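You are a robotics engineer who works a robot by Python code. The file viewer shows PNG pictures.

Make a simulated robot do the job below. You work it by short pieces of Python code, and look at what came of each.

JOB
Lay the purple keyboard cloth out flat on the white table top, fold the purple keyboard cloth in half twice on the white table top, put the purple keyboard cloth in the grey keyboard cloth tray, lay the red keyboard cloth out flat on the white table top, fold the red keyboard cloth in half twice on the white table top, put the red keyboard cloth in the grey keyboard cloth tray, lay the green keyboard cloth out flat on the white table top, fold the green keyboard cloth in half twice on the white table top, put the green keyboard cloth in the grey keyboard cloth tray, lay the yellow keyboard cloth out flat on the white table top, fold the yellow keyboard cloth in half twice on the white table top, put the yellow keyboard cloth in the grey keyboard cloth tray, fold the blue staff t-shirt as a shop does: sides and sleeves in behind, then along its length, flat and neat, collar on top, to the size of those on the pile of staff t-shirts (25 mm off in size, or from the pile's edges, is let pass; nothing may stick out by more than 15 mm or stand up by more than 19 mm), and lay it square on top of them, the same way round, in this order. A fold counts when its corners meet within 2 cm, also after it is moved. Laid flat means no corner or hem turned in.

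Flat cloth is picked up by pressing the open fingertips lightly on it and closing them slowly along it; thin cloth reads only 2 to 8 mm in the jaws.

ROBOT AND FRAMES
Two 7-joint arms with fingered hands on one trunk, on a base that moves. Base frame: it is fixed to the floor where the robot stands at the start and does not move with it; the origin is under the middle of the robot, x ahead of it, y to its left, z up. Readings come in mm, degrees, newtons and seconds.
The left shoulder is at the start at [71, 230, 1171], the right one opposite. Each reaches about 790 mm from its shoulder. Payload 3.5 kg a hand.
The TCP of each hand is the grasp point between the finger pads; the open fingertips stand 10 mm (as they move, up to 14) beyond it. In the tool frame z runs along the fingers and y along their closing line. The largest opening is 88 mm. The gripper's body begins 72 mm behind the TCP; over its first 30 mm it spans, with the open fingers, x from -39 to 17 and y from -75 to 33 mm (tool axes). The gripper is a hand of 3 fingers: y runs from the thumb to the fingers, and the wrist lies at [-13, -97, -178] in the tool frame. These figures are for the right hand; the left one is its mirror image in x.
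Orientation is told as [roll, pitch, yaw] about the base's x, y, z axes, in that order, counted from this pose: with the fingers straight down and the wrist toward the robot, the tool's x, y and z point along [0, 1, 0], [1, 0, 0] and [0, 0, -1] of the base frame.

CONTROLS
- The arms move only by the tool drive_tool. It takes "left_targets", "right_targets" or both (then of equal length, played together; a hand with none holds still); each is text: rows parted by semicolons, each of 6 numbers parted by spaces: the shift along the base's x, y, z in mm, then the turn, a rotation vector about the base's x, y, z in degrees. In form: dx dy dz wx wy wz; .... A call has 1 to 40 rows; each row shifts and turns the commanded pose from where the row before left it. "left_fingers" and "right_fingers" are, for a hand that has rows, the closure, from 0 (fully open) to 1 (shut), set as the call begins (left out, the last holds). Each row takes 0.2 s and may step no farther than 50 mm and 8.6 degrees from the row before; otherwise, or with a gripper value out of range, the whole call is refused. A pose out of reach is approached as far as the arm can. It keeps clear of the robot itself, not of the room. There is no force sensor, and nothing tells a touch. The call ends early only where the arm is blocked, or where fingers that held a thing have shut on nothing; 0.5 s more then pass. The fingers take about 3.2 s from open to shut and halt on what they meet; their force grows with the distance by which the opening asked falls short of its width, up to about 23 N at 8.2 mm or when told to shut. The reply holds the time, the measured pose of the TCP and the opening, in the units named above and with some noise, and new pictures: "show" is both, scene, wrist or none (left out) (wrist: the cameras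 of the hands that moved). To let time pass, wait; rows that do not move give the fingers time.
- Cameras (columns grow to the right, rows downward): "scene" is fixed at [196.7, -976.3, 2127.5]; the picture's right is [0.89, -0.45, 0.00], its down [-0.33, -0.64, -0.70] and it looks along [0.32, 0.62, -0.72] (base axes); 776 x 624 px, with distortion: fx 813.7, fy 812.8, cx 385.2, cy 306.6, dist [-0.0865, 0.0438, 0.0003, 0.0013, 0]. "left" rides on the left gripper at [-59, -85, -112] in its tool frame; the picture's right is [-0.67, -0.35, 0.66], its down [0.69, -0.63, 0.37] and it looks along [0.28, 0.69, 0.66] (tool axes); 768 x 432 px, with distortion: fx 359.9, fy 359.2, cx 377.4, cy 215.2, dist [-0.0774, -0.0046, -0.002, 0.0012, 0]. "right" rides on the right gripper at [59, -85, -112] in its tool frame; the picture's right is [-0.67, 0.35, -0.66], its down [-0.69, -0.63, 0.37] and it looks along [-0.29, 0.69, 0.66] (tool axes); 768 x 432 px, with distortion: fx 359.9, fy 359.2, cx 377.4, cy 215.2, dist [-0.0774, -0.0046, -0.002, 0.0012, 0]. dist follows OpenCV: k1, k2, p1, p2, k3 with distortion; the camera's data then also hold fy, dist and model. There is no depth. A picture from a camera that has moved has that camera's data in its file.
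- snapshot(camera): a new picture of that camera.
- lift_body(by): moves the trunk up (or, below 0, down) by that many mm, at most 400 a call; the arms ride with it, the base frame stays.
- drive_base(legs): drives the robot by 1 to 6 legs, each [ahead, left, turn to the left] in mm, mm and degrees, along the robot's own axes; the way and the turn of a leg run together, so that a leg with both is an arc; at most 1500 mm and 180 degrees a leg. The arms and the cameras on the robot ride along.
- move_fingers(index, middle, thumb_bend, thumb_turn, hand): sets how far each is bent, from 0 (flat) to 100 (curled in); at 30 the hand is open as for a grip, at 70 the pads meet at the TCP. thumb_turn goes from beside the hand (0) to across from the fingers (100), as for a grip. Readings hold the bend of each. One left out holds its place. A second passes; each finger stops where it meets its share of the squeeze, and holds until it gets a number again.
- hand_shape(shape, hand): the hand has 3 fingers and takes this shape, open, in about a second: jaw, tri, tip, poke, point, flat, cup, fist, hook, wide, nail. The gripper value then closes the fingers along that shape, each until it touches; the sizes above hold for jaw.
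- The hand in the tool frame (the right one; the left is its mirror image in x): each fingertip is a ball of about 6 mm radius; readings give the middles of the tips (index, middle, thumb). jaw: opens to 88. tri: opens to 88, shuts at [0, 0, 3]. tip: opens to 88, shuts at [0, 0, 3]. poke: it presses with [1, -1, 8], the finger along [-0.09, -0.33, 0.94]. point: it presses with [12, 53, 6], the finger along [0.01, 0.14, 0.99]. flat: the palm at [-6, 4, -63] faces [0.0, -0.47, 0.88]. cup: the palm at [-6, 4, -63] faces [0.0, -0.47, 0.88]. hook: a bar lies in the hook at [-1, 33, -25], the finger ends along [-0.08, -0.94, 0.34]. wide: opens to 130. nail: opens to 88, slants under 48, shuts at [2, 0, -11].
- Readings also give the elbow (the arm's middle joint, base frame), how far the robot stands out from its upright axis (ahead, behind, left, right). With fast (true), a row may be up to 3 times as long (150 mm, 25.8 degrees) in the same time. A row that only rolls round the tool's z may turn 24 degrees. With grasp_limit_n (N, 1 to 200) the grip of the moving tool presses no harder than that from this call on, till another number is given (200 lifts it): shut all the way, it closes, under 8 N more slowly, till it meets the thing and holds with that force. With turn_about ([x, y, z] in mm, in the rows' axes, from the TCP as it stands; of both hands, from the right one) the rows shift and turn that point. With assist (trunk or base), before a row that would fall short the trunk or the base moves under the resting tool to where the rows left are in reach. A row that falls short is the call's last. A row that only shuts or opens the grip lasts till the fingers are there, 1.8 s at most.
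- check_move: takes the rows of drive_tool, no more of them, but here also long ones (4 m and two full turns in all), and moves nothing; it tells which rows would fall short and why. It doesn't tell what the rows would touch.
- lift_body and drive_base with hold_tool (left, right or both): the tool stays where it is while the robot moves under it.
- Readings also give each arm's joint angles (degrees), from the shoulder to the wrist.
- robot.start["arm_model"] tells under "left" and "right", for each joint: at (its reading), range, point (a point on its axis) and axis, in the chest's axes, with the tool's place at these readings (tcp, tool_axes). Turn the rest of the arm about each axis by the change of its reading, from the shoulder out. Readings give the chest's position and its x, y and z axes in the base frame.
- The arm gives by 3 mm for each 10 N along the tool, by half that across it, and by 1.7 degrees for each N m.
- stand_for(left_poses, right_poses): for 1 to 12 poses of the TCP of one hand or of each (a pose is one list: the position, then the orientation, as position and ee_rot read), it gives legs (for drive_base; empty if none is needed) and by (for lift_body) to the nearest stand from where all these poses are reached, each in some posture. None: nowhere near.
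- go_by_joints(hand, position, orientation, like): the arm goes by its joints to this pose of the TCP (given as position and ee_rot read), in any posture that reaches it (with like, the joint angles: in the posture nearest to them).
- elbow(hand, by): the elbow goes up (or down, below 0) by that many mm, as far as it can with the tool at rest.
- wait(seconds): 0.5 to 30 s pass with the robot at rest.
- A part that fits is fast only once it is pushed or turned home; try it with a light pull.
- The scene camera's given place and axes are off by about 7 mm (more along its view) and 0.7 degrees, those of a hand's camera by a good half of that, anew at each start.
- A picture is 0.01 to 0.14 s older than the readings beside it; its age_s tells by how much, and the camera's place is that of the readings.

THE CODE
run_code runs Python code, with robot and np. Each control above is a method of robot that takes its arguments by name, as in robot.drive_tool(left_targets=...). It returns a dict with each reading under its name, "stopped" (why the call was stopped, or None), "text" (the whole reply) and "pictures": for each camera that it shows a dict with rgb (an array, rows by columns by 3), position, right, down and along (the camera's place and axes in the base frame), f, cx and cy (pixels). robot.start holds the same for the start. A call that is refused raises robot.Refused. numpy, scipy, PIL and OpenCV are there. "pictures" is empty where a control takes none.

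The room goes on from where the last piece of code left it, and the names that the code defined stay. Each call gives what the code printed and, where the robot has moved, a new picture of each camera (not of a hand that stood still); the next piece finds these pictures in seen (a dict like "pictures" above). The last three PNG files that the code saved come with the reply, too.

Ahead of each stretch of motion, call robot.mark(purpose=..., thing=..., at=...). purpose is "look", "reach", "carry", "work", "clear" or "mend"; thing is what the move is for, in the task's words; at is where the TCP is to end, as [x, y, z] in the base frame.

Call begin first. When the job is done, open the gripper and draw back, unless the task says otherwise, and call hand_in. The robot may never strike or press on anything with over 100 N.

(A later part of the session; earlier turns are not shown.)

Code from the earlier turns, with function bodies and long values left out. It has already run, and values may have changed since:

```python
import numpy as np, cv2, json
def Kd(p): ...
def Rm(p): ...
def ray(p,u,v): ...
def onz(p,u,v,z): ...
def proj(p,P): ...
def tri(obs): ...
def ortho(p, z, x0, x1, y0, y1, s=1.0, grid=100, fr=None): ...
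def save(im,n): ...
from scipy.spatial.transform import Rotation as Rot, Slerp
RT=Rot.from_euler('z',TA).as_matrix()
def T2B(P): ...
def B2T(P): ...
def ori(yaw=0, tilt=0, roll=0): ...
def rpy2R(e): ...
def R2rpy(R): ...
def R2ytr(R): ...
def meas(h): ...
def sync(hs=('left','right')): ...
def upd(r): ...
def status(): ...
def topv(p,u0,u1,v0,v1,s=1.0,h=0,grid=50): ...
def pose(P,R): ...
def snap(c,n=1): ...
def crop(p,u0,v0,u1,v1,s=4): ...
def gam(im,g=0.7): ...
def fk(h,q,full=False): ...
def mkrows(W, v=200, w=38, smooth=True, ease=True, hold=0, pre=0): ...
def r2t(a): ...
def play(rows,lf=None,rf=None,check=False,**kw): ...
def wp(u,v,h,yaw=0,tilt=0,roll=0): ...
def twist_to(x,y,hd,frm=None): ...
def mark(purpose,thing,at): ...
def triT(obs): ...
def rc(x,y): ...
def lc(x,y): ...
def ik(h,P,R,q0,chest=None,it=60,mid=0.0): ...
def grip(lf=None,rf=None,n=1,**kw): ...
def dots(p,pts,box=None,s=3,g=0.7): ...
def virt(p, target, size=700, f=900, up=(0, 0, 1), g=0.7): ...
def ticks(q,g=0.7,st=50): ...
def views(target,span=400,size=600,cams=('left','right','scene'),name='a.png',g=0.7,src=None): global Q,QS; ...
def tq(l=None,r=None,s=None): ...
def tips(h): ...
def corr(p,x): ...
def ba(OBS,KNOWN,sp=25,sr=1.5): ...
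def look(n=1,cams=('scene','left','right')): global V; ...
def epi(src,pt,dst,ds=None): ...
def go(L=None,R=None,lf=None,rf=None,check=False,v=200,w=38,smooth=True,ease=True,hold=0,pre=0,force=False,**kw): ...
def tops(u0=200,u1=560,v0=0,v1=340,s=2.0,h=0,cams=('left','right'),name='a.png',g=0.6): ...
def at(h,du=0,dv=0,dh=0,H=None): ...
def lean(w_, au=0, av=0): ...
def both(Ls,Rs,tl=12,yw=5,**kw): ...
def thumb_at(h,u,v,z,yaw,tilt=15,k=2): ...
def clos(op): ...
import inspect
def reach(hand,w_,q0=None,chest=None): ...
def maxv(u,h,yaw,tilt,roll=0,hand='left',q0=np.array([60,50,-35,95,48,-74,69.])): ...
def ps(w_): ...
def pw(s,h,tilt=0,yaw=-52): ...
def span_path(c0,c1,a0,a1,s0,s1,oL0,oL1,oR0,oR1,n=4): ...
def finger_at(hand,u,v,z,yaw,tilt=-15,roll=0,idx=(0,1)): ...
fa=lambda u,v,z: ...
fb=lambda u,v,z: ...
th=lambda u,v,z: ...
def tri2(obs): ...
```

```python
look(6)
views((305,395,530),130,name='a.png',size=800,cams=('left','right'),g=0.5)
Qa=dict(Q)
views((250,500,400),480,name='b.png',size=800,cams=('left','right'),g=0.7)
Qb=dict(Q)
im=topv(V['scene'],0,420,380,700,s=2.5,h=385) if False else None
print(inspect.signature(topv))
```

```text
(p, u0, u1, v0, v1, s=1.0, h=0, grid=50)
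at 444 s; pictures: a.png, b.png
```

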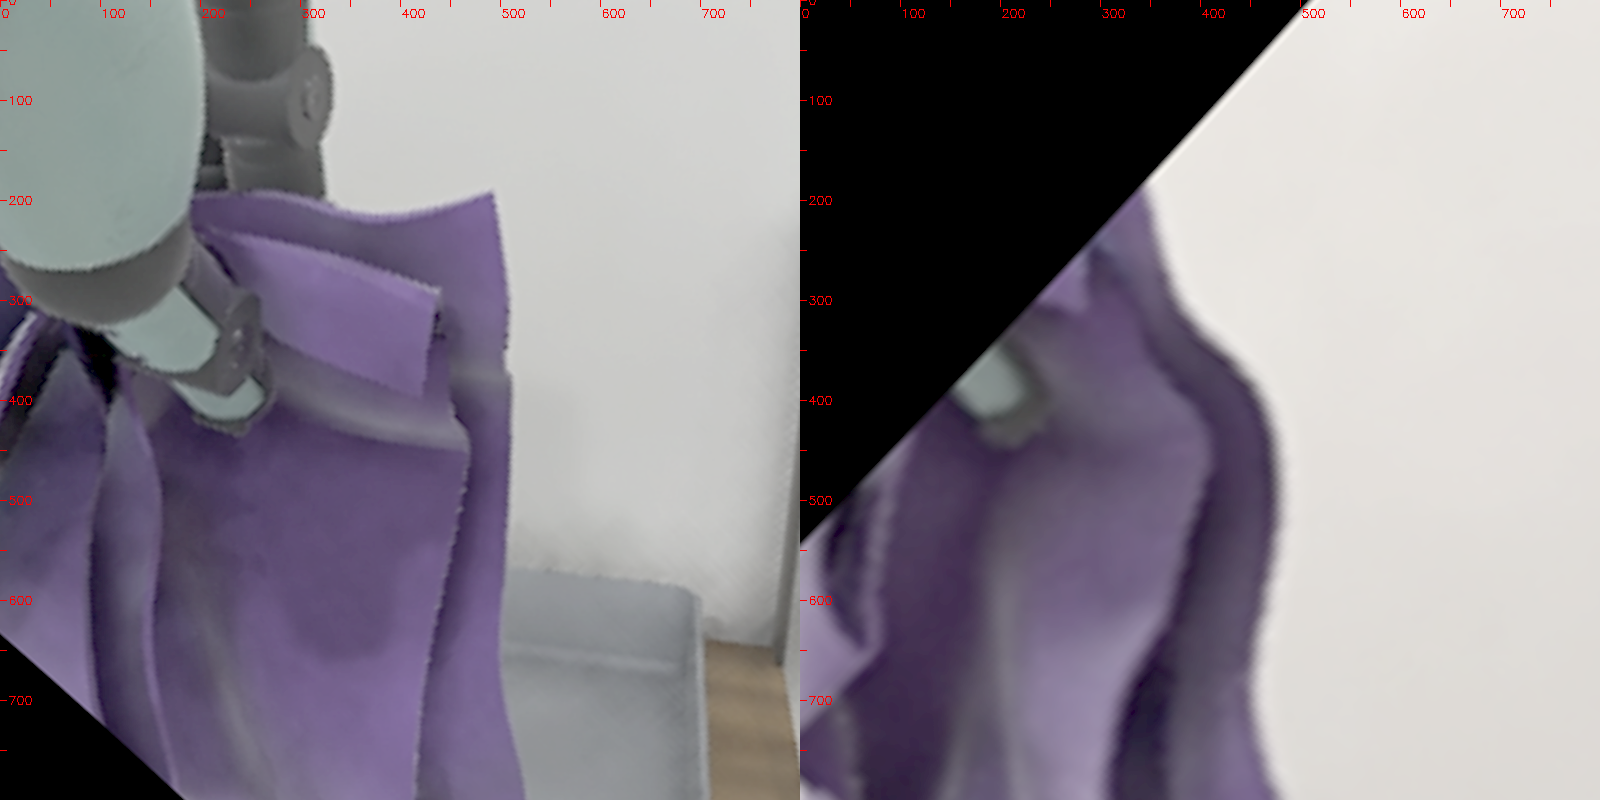

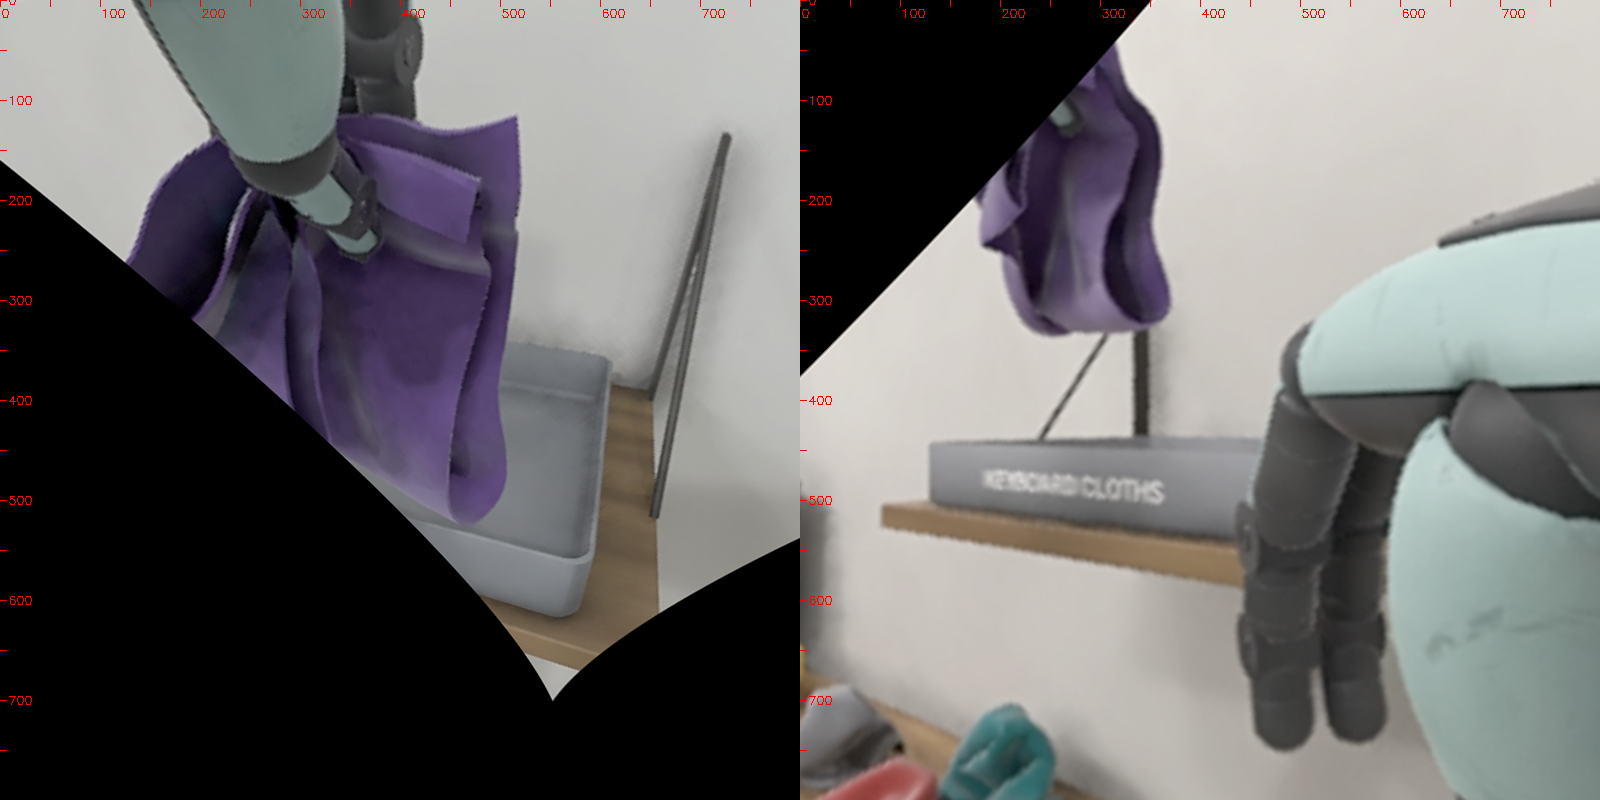

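```python
Q=Qb
print('bottom right',tq(l=(475,522),r=(350,326)))
views((205,545,370),420,name='b.png',size=800,cams=('left','scene'),g=0.7)
tops(0,420,380,700,s=2,h=385,cams=('left','scene'),name='a.png')
```

```text
bottom right (array([321.4, 388.6, 431. ]), [1.0, 1.0])
at 444 s; pictures: b.png, a.png
```

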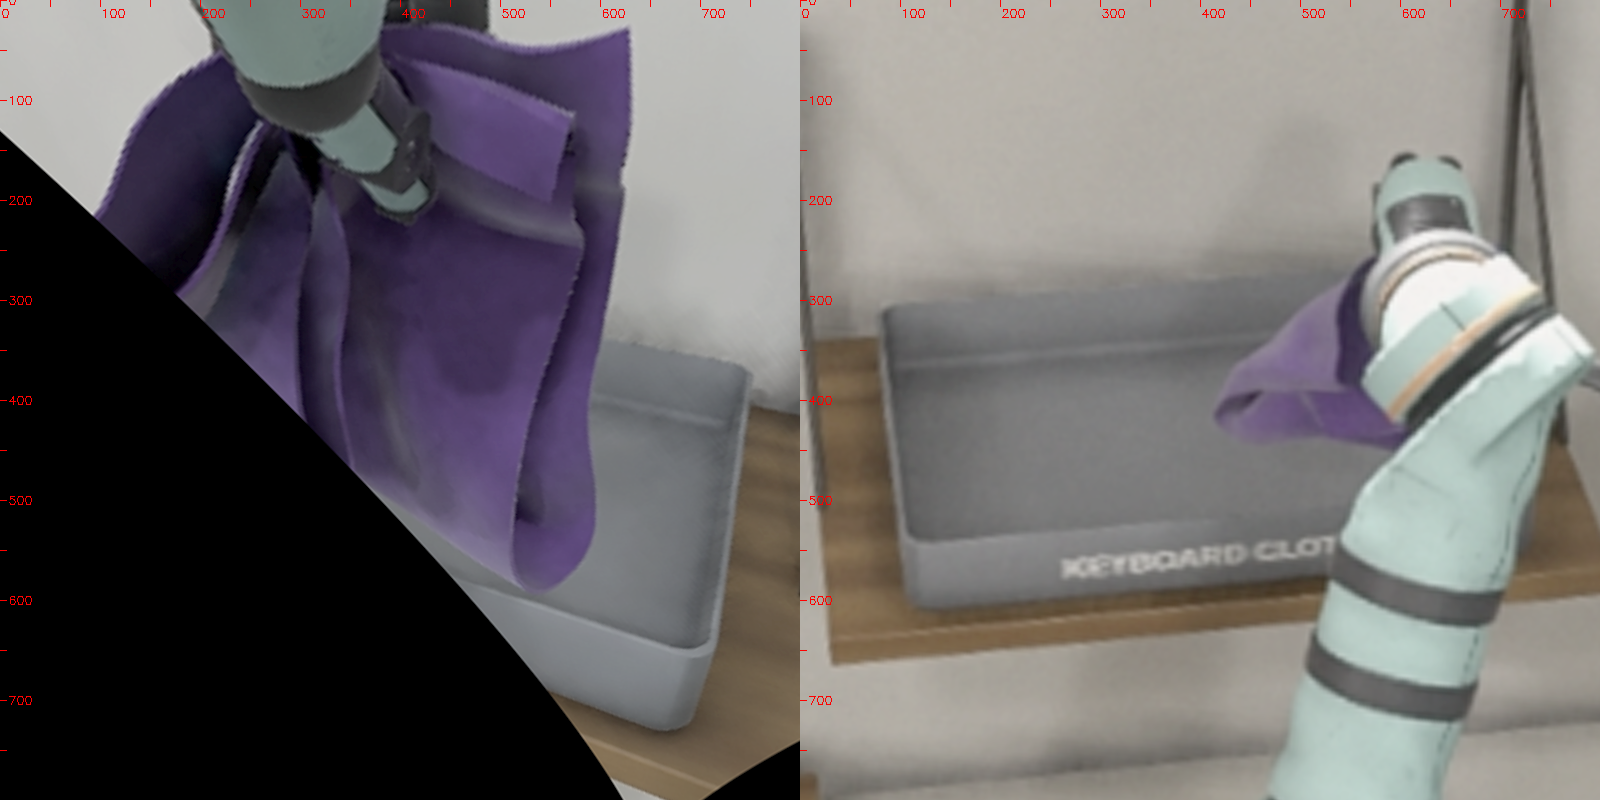

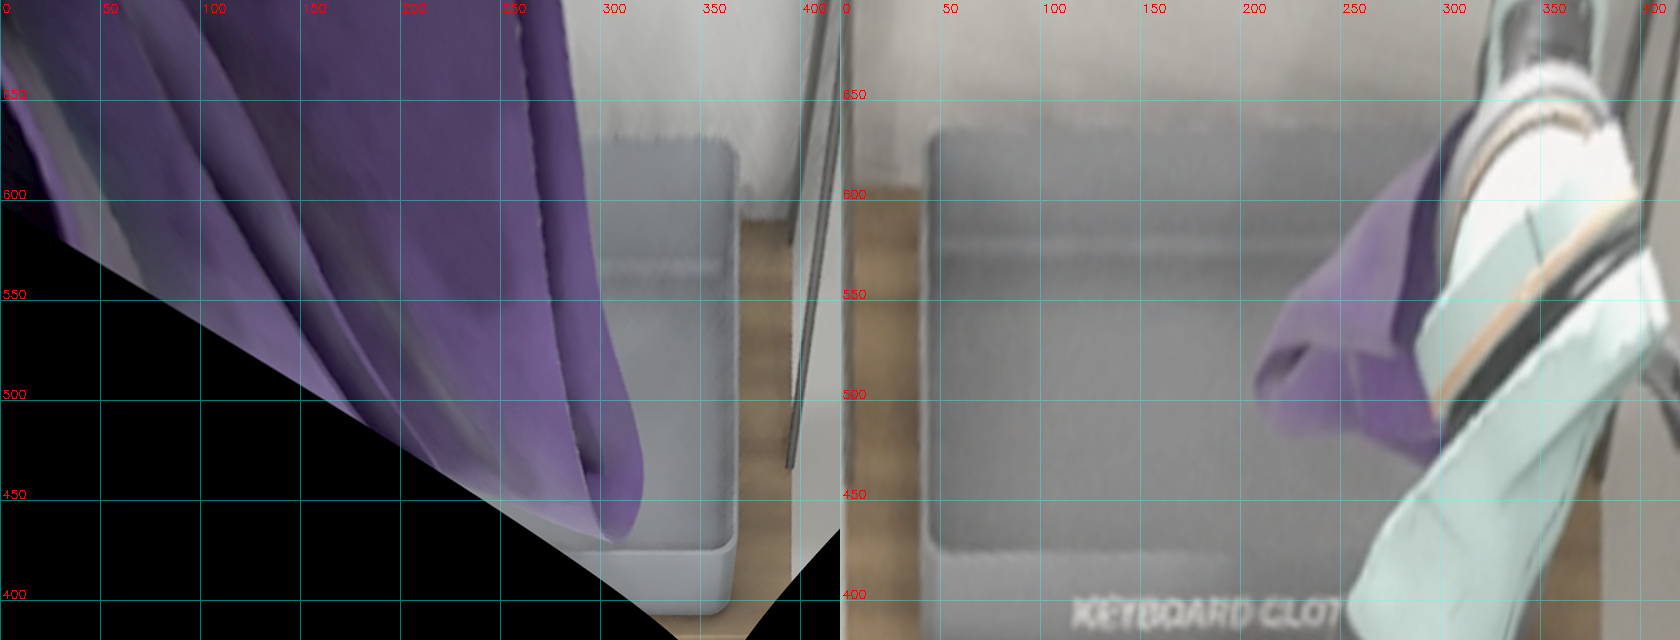

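```python
mark('carry','purple keyboard cloth',(160,483,375))
Lw=[wp(225,470,542,0,42),wp(168,552,505,0,48),wp(160,570,468,0,50),wp(160,560,448,0,48),wp(160,530,420,0,41)]
go(L=Lw,v=130,hold=0)
look(3)
views((140,560,380),300,name='a.png',size=700,g=0.6,cams=('left','scene'))
status()
```

```text
left T [159.3 531.  420.5] ytr [-0.3 40.8  0.2] open 0.0 err [-0.7  1.   0.5] elbow [124.1  70.9 391. ] q [ 67.  26.  -6.  53.  29. -45.  22.]
right T [540.1 228.7 330.3] ytr [56.5 28.3 -0.4] open 34.1 err [ 0.1 -1.3  0.3] elbow [894.9 -38.8 358. ] q [ 40.  57. -29. 118.  88. -51.  11.]
t 447.3 base [ 433.5 -249. ] 0.7 chest [ 434.1 -262.5  468. ] bow 2.9 [-323.0, 132.0] stopped None
at 447 s; pictures: scene, left, a.png
```

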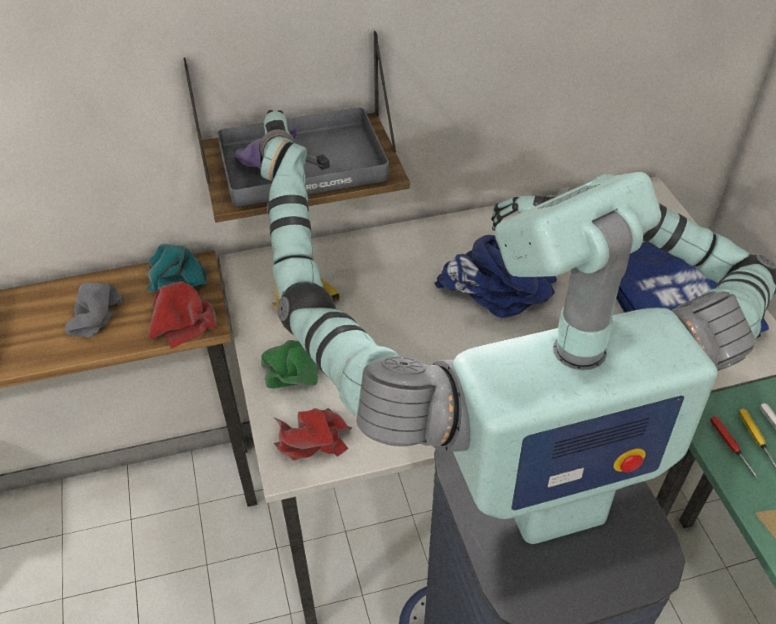

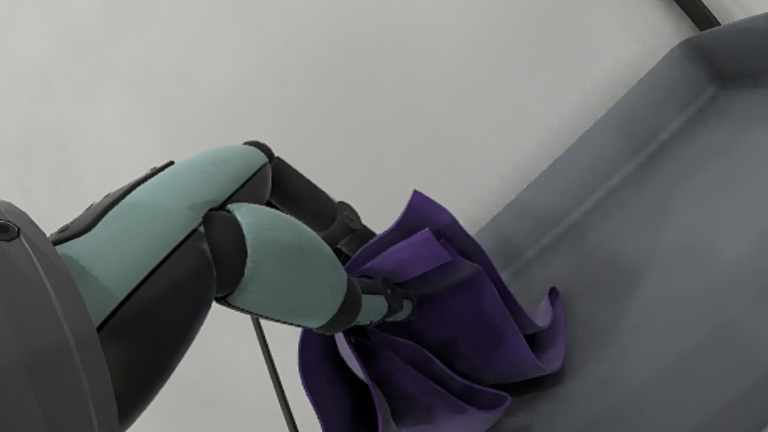

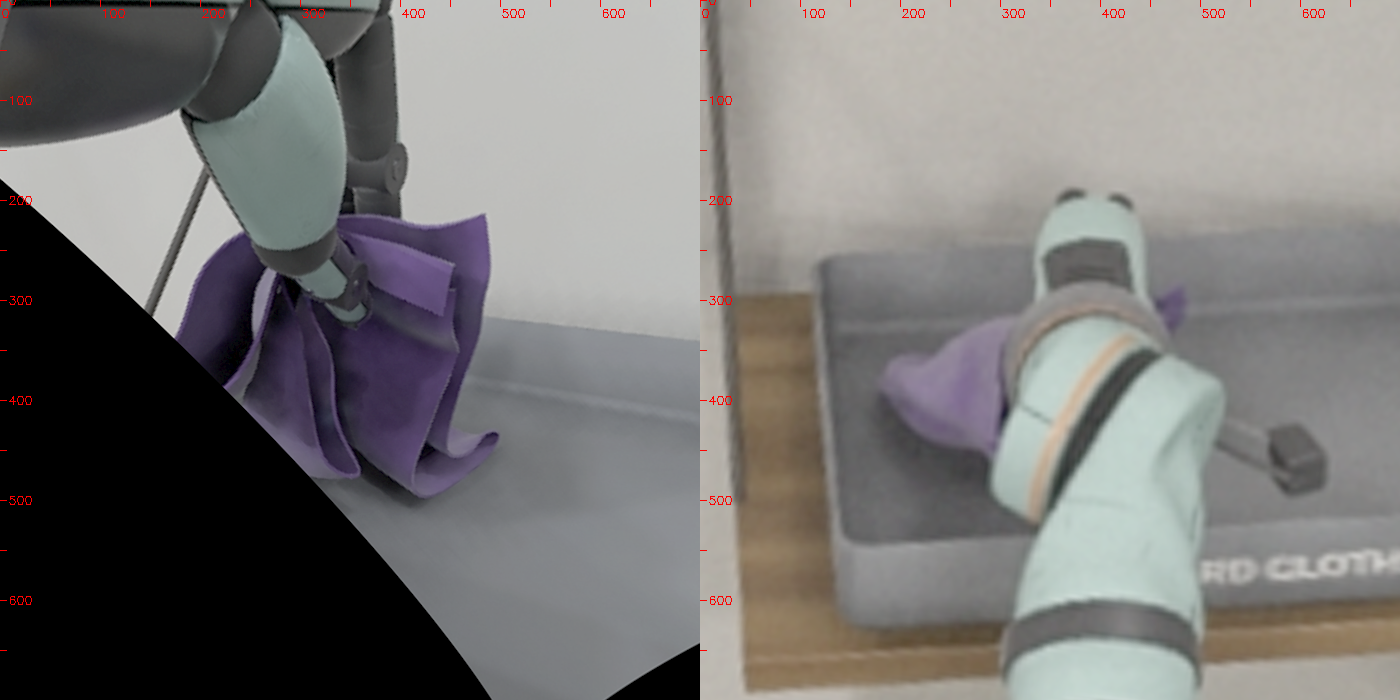

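```python
mark('carry','purple keyboard cloth',(310,483,376))
Lw=[wp(168,552,440,0,46),wp(210,568,437,0,49),wp(248,556,424,0,46),wp(278,524,402,0,38)]
go(L=Lw,v=90,hold=0)
look(3)
views((250,540,370),300,name='a.png',size=700,g=0.6,cams=('left','scene'))
status()
```

```text
left T [278.1 525.  402.7] ytr [-0.3 37.7  0.3] open 0.0 err [0.1 1.  0.7] elbow [201.8  75.9 381. ] q [ 69.  11.  -2.  54.  11. -52.  33.]
right T [540.5 228.9 330.3] ytr [56.4 28.3 -0.4] open 34.1 err [ 0.5 -1.1  0.3] elbow [893.9 -39.  358. ] q [ 40.  57. -29. 118.  88. -51.  11.]
t 450.0 base [ 433.5 -249. ] 0.7 chest [ 434.8 -262.4  468. ] bow 2.9 [-323.0, 132.0] stopped None
at 450 s; pictures: scene, left, a.png
```

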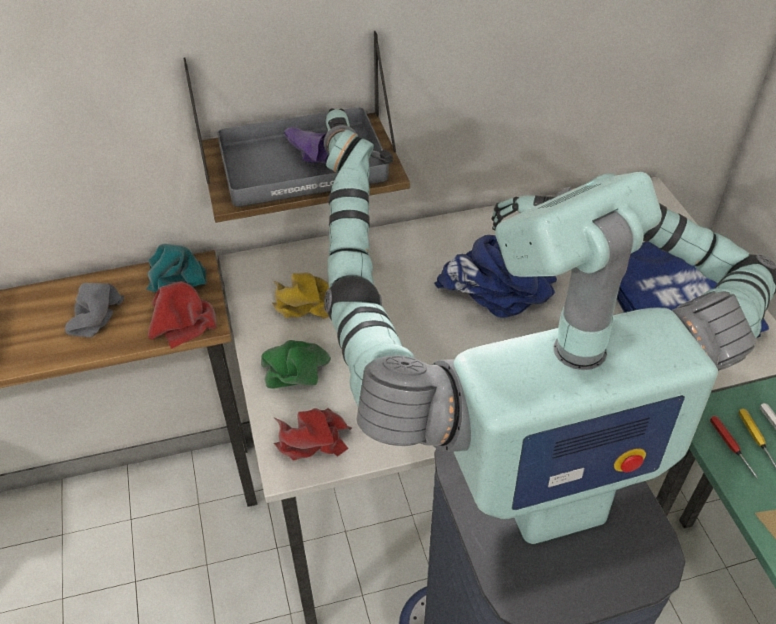

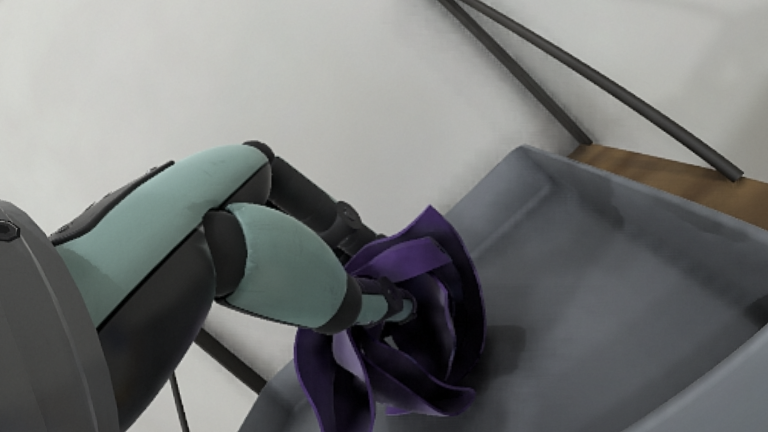

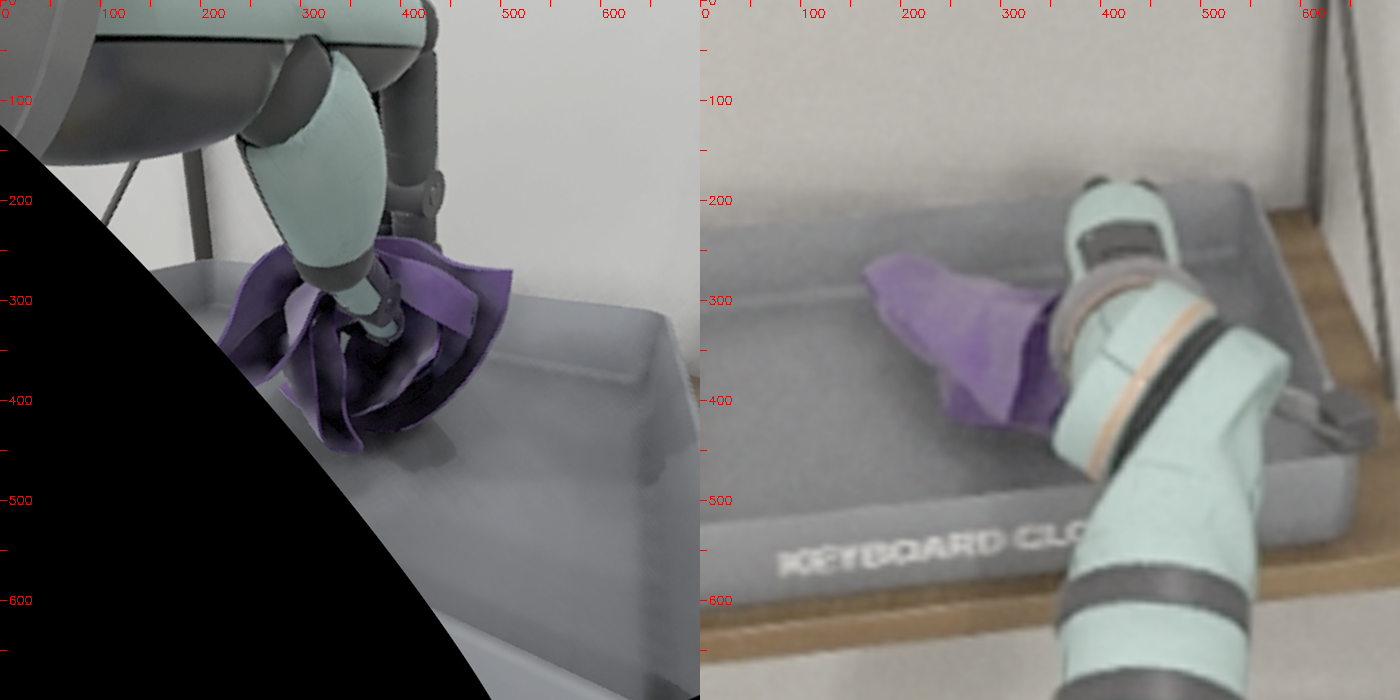

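```python
def wq(u,v,h,yaw,t,roll):
    P,R=wp(u,v,h,yaw,0,roll)
    a=RT@np.array([np.cos(np.radians(yaw)),np.sin(np.radians(yaw)),0])
    return (P,Rot.from_rotvec(a*np.radians(t)).as_matrix()@R)
print(np.round(RT.T@wq(0,0,0,0,30,0)[1][:,2],2),np.round(RT.T@wp(0,0,0,0,30,0)[1][:,2],2),np.round(RT.T@wq(0,0,0,-90,-30,-38)[1][:,2],2))
mark('mend','purple keyboard cloth',(270,170,200))
go(L=[wp(275,530,470,0,38),wq(275,480,545,-5,28,-8),wq(280,370,550,-30,12,-20),wq(285,260,400,-60,3,-32),wq(275,170,215,-80,0,-36)],
   R=[wp(540,228,325,56,28),wp(542,220,310,56,27),wp(546,200,270,56,25),wp(552,170,200,56,22),wp(560,140,130,56,20)],v=190,w=40,hold=2)
look(3)
views((275,170,140),300,name='a.png',size=700,g=0.6,cams=('left','right'))
status()
```

```text
[ 0.   0.5 -0.9] [-0.   0.5 -0.9] [-0.4 -0.6 -0.7]
left T [274.6 170.9 215.8] ytr [-80.4  -0.  -36. ] open 0.0 err [-0.4  0.9  0.8] elbow [ 85.5  -3.6 285. ] q [  43.   28.  -15.   77.  143. -140.   23.]
right T [560.6 138.8 130.5] ytr [56.3 20.3  0. ] open 34.1 err [ 0.6 -1.2  0.5] elbow [ 899.2 -138.   283. ] q [ 15.  53. -37. 119.  68. -39.  -2.]
t 455.4 base [ 433.5 -249. ] 0.7 chest [ 434.2 -263.7  468. ] bow 2.8 [-323.0, 132.0] stopped None
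at 456 s; pictures: scene, right, left, a.png
```

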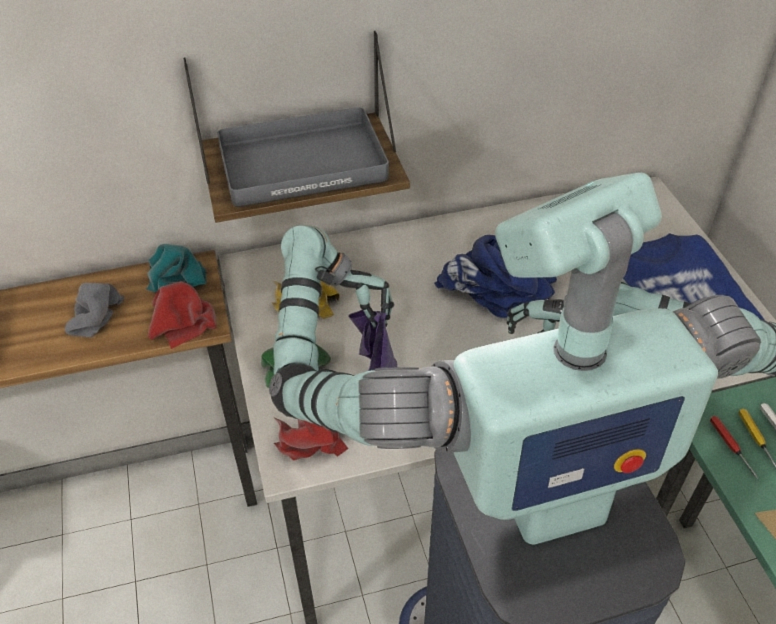

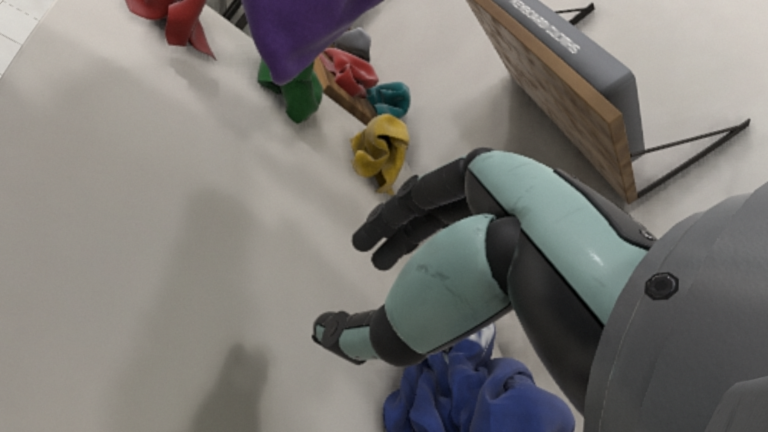

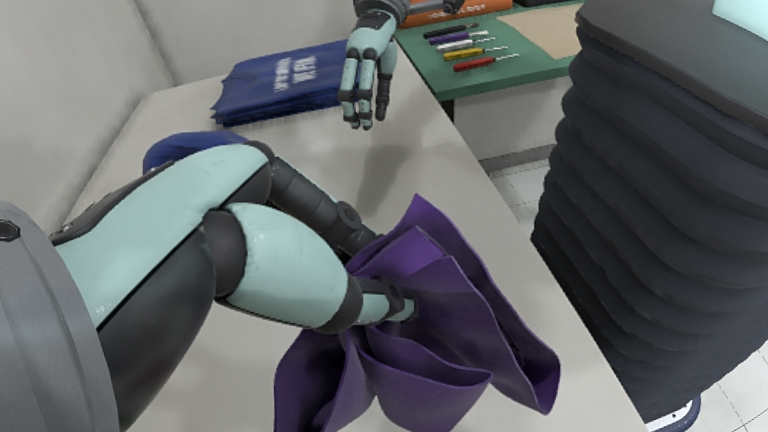

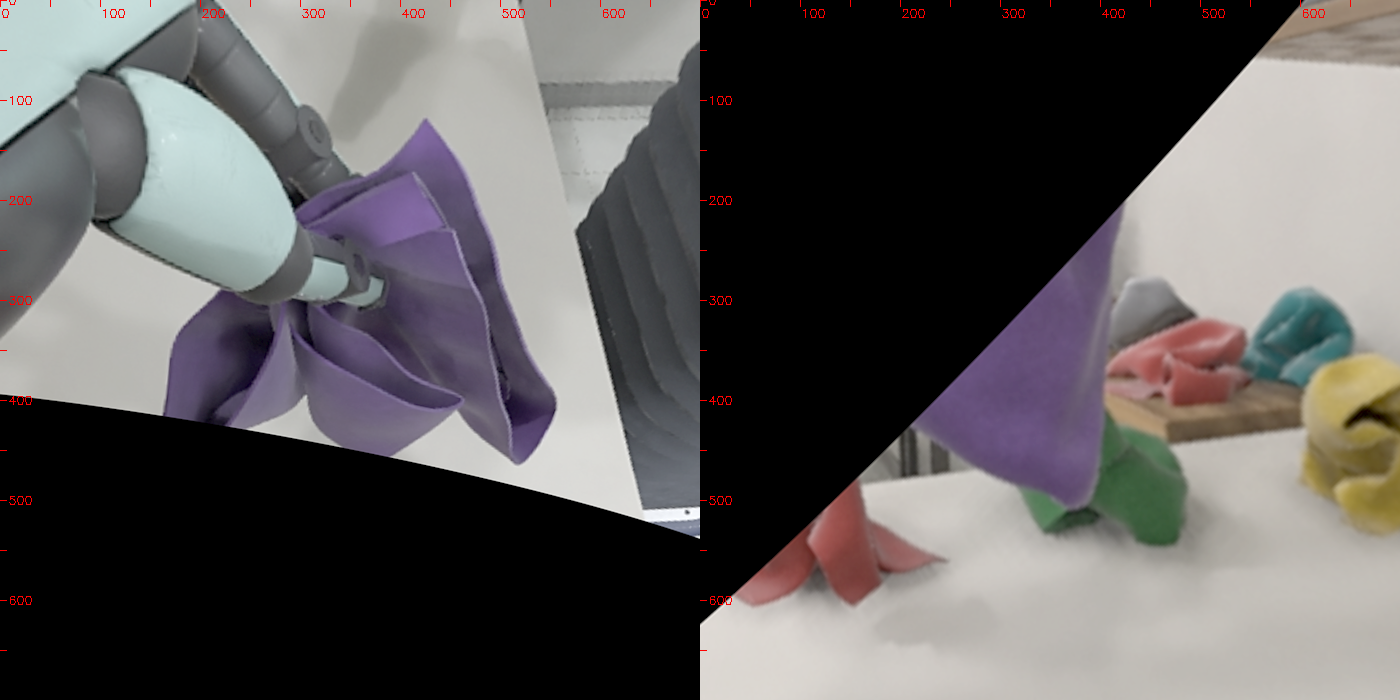

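```python
go(L=[wq(300,175,215,-45,0,-50),wq(335,170,205,-12,0,-88)],v=150,w=50,hold=2)
look(2)
views((340,170,140),300,name='b.png',size=600,g=0.6,cams=('left','right'))
go(L=[wq(335,150,195,-10,-4,-48)],v=120,w=45,hold=2)
look(3)
views((335,150,130),300,name='a.png',size=600,g=0.6,cams=('left','right'))
status()
```

```text
left T [334.2 151.  196.3] ytr [-10.3  -4.1 -48.3] open 0.0 err [-0.8  1.   1.3] elbow [  78.4 -155.2  196. ] q [ 11.  24. -10. 119.  80. -84.  61.]
right T [560.6 138.7 130.5] ytr [56.3 20.3  0. ] open 34.1 err [ 0.6 -1.3  0.5] elbow [ 899. -137.  283.] q [ 15.  53. -37. 119.  68. -39.  -2.]
t 460.5 base [ 433.5 -249. ] 0.7 chest [ 434.3 -264.5  467.8] bow 2.8 [-323.0, 132.0] stopped None
at 461 s; pictures: scene, left, b.png, a.png
```

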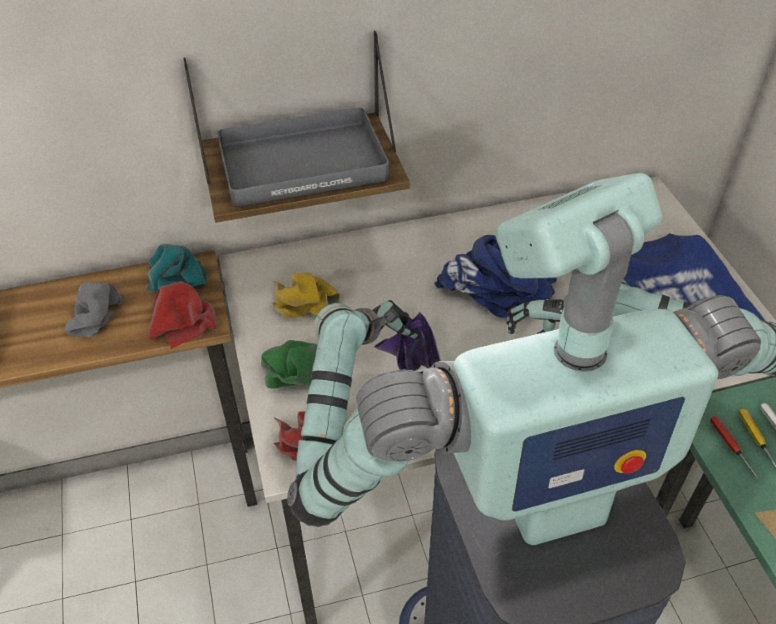

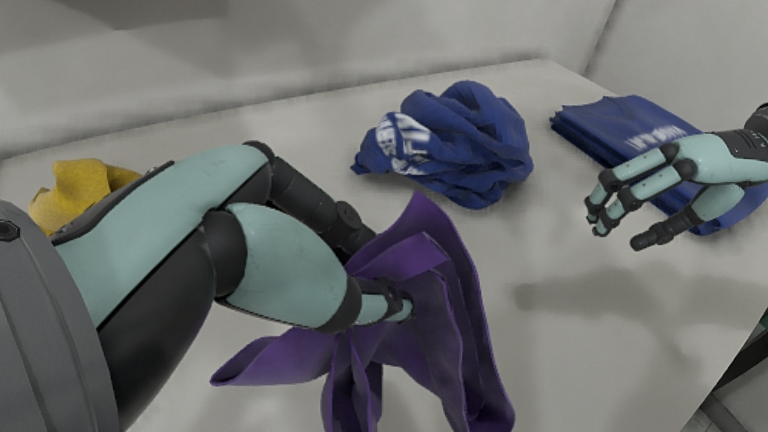

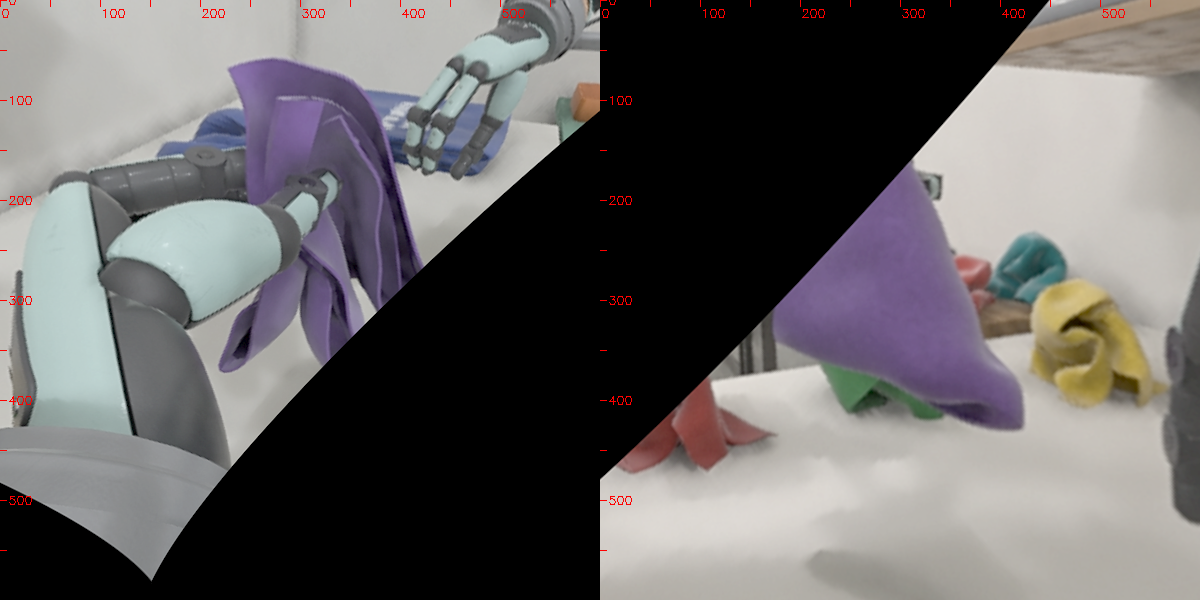

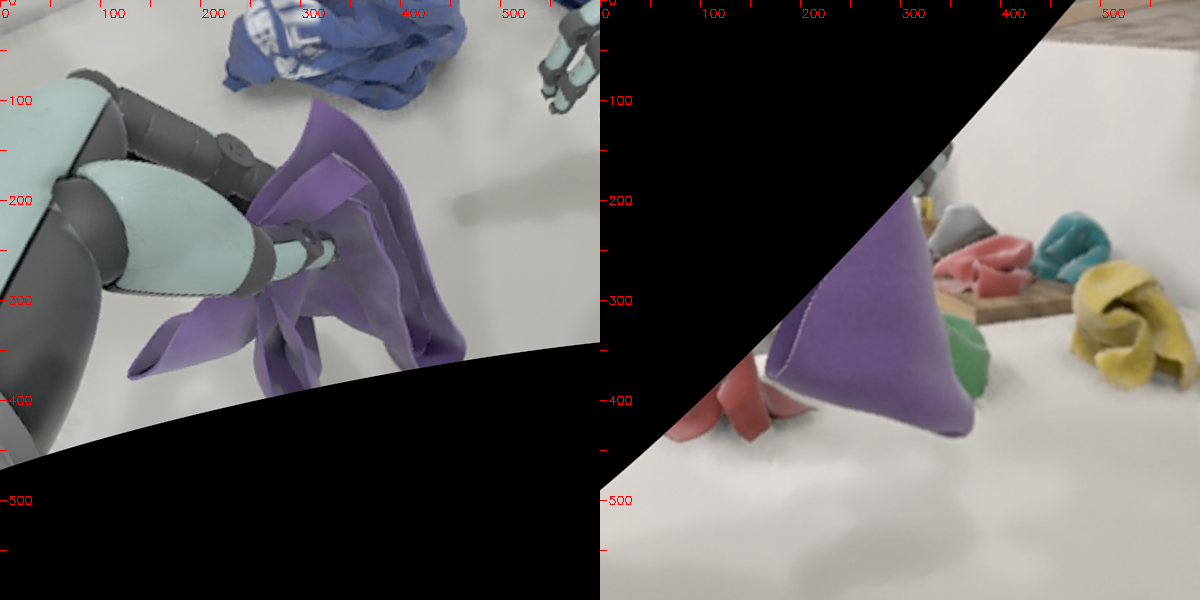

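```python
dv=np.array([np.sin(np.radians(15)),np.cos(np.radians(15))]); E=np.array([375,262.])
prof=[(172,165,-6),(160,140,-8),(130,118,-14),(80,78,-24),(35,43,-33),(0,25,-38)]
Lw=[wq(*(E-s_*dv),h_,-25,t_,-45) for s_,h_,t_ in prof]
go(L=Lw,v=100,hold=1)
look(3)
views((350,200,20),280,name='a.png',size=700,g=0.6,cams=('left','right'))
status()
```

```text
17 rows: left hand would fall short: row 15, 16 (row 15: the arm is stretched; short by 5.0 mm and 0.0 degrees; the last pose is in reach with the trunk moved by -100.0 mm; with assist the robot looks for a place from which the rows are in reach)
Traceback (most recent call last):
  File "code155", line 4, in <module>
    go(L=Lw,v=100,hold=1)
    ~~^^^^^^^^^^^^^^^^^^^
  File "code37", line 11, in go
    if not ok and not force: raise RuntimeError('not in reach')
                             ^^^^^^^^^^^^^^^^^^^^^^^^^^^^^^^^^^
RuntimeError: not in reach
at 461 s; pictures: scene
```

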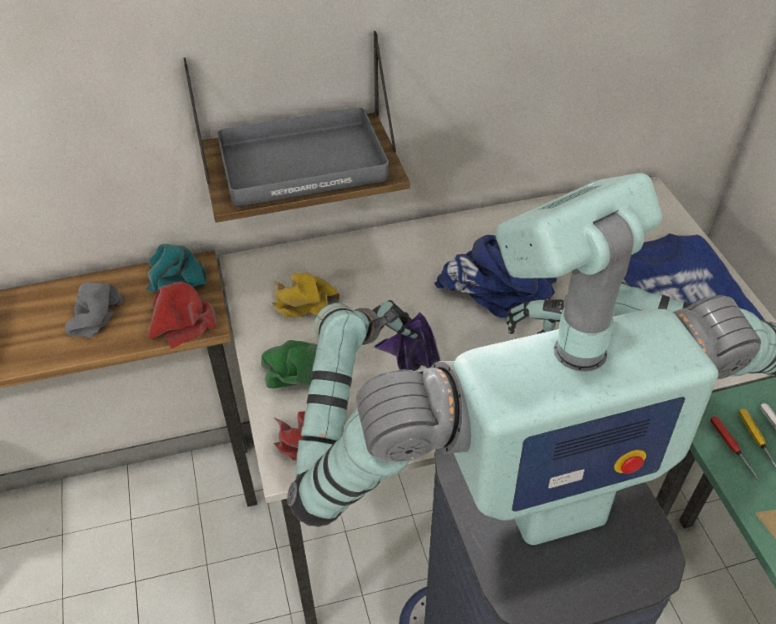

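```python
mark('carry','purple keyboard cloth',(335,196,196))
r=robot.drive_base(legs=[[45,0,-0.7]]); upd(r); sync()
print(r['text'][:300])
status()
look(3)
tops(150,650,-60,440,s=1.4,h=0,cams=('left','right','scene'),name='a.png')
```

```text
time: 462.8
left_position: [729.9, -29.2, 975.2]
left_ee_rot: [-48.0, 4.1, 67.1]
left_opening: 0.0
left_shape: jaw
left_bend: [70.0, 70.0, 70.0, 100.0]
left_fingertips: [[-5.7, 2.7, 3.7], [9.2, 4.2, 4.3], [2.2, -9.8, 4.4]]
left_joint angles: [10.9, 23.9, -10.6, 118.9, 79.6, -83.6, 60.5]
left_elbow: 
left T [339.1 200.4 195.2] ytr [-11.1  -4.1 -48. ] open 0.0 err [0. 0. 0.] elbow [  79.2 -105.   196. ] q [ 11.  24. -11. 119.  80. -84.  60.]
right T [565.1 185.2 129.4] ytr [55.5 20.2  0.2] open 34.1 err [0. 0. 0.] elbow [900.1 -98.  283. ] q [ 15.  53. -37. 119.  68. -39.  -2.]
t 462.8 base [ 431.6 -199.1] -0.1 chest [ 433.7 -215.7  467.8] bow 3.0 [-323.0, 132.0] stopped None
at 464 s; pictures: scene, right, left
```

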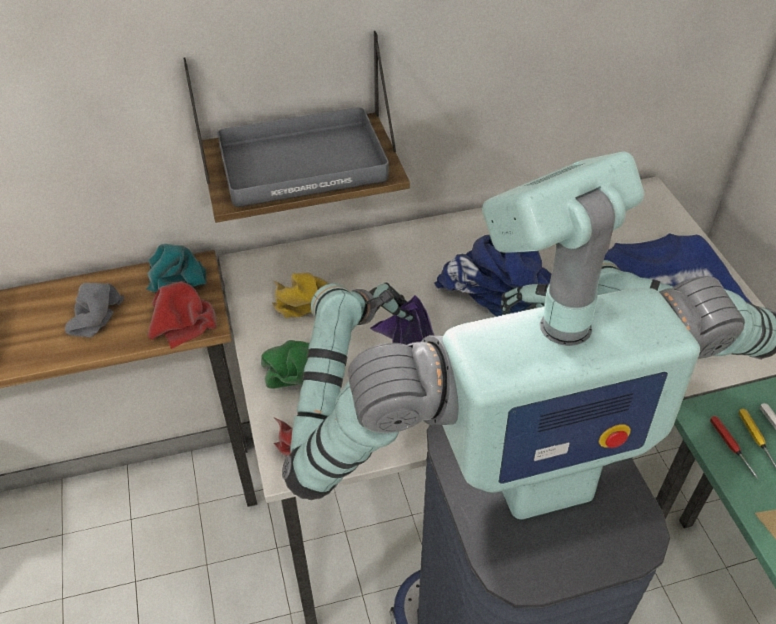

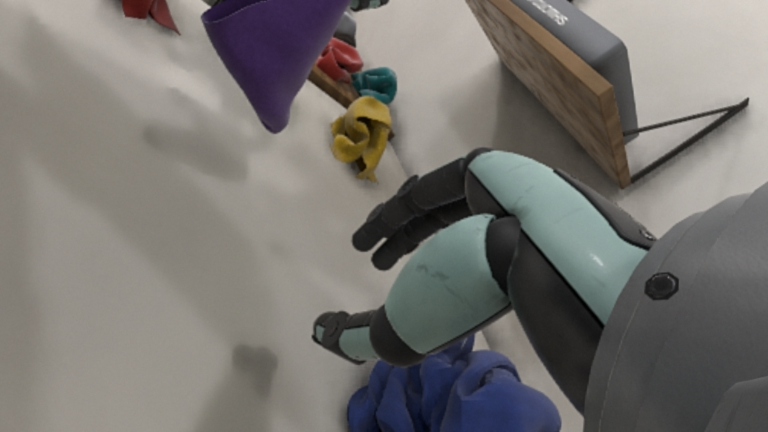

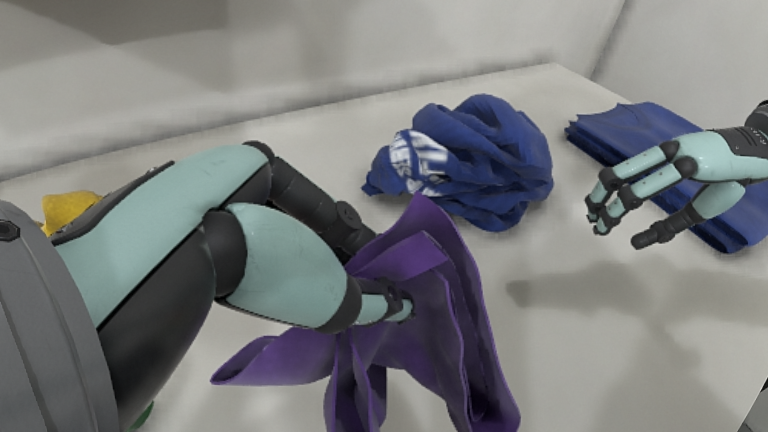

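```python
mark('mend','purple keyboard cloth',(378,292,25))
E=np.array([378,292.])
prof=[(165,165,-6),(155,140,-8),(128,118,-14),(80,78,-23),(35,43,-30),(0,25,-34)]
Lw=[wq(*(E-s_*dv),h_,-25,t_,-44) for s_,h_,t_ in prof]
go(L=Lw,v=100,hold=1)
look(3)
views((350,230,20),280,name='a.png',size=700,g=0.6,cams=('left','right'))
status()
```

```text
left T [378.7 289.1  26.2] ytr [-25.2 -33.8 -44. ] open 0.0 err [ 0.7 -2.9  1.2] elbow [191.2  67.5 281. ] q [ 49.  10. -22.  34.  90. -86.  31.]
right T [565.3 182.6 130.4] ytr [55.5 20.3  0. ] open 34.1 err [ 0.2 -2.6  1. ] elbow [900.3 -99.  283. ] q [ 15.  53. -37. 119.  68. -39.  -1.]
t 468.0 base [ 431.6 -199.5] -0.1 chest [ 434.4 -218.5  468.1] bow 2.8 [-323.0, 132.0] stopped None
at 468 s; pictures: scene, left, a.png
```

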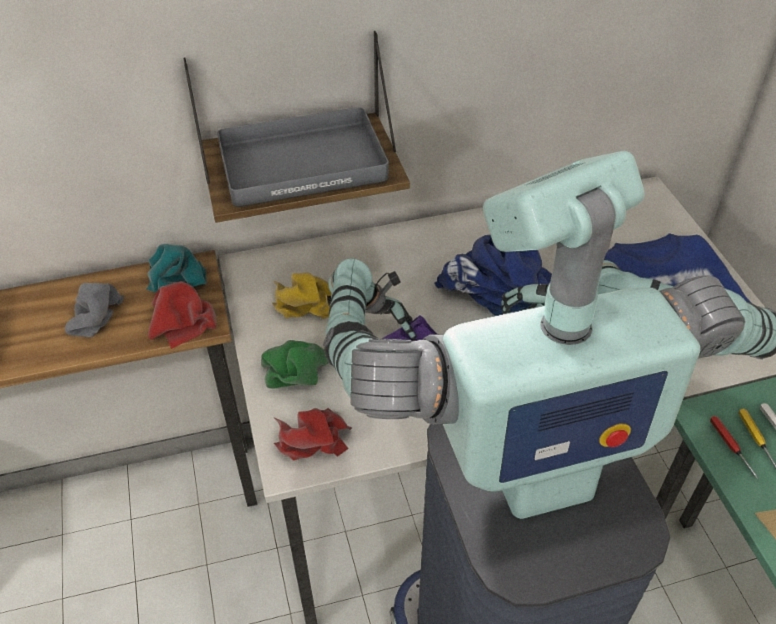

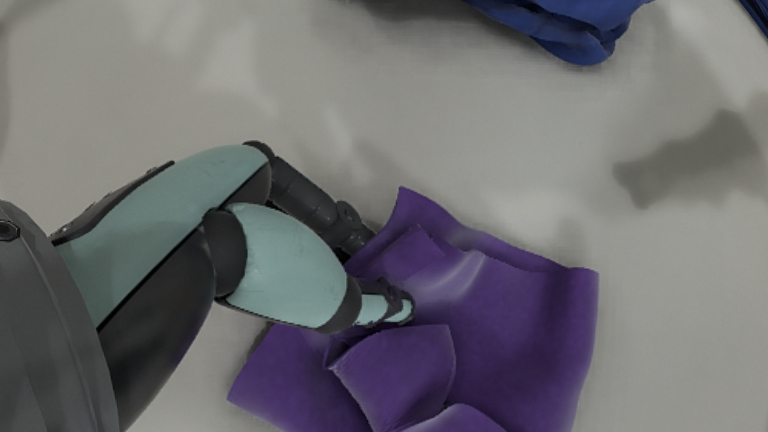

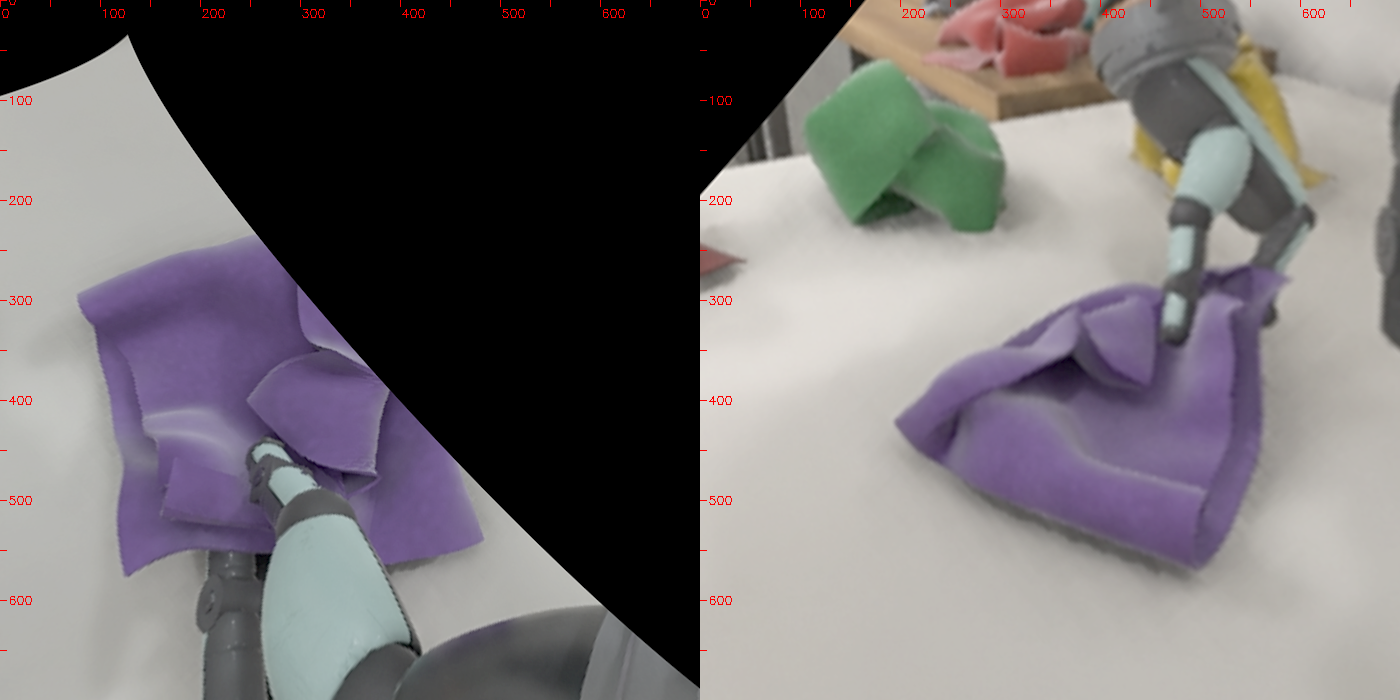

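```python
mark('clear','purple keyboard cloth',(300,230,110))
grip(lf=clos(22))
go(L=[wq(372,318,50,-25,-30,-42),wq(345,305,105,-35,-15,-25),wp(290,215,110,-50,0,0)],R=[wp(555,200,125,58,17),wp(525,235,110,62,12),wp(495,265,100,70,8)],v=140,w=45)
look(5)
views((360,240,15),230,name='a.png',size=800,g=0.6,cams=('left','right'))
tops(250,470,120,340,s=4,h=8,name='b.png')
status()
```

```text
left T [289.9 212.5 111.3] ytr [-50.2   0.2  -0.2] open 23.4 err [-0.1 -2.5  1.3] elbow [ 46.7 -72.  224. ] q [ 18.  33. -24. 112.  70. -85.  13.]
right T [495.  263.4 101.1] ytr [70.3  8.  -0.1] open 34.1 err [-0.  -1.6  1.1] elbow [815.2  29.3 293. ] q [ 42.  38. -51.  91.  88. -54. -14.]
t 471.8 base [ 431.6 -199.5] -0.1 chest [ 433.4 -218.2  467.9] bow 2.9 [-323.0, 132.0] stopped None
at 472 s; pictures: scene, right, left, a.png, b.png
```

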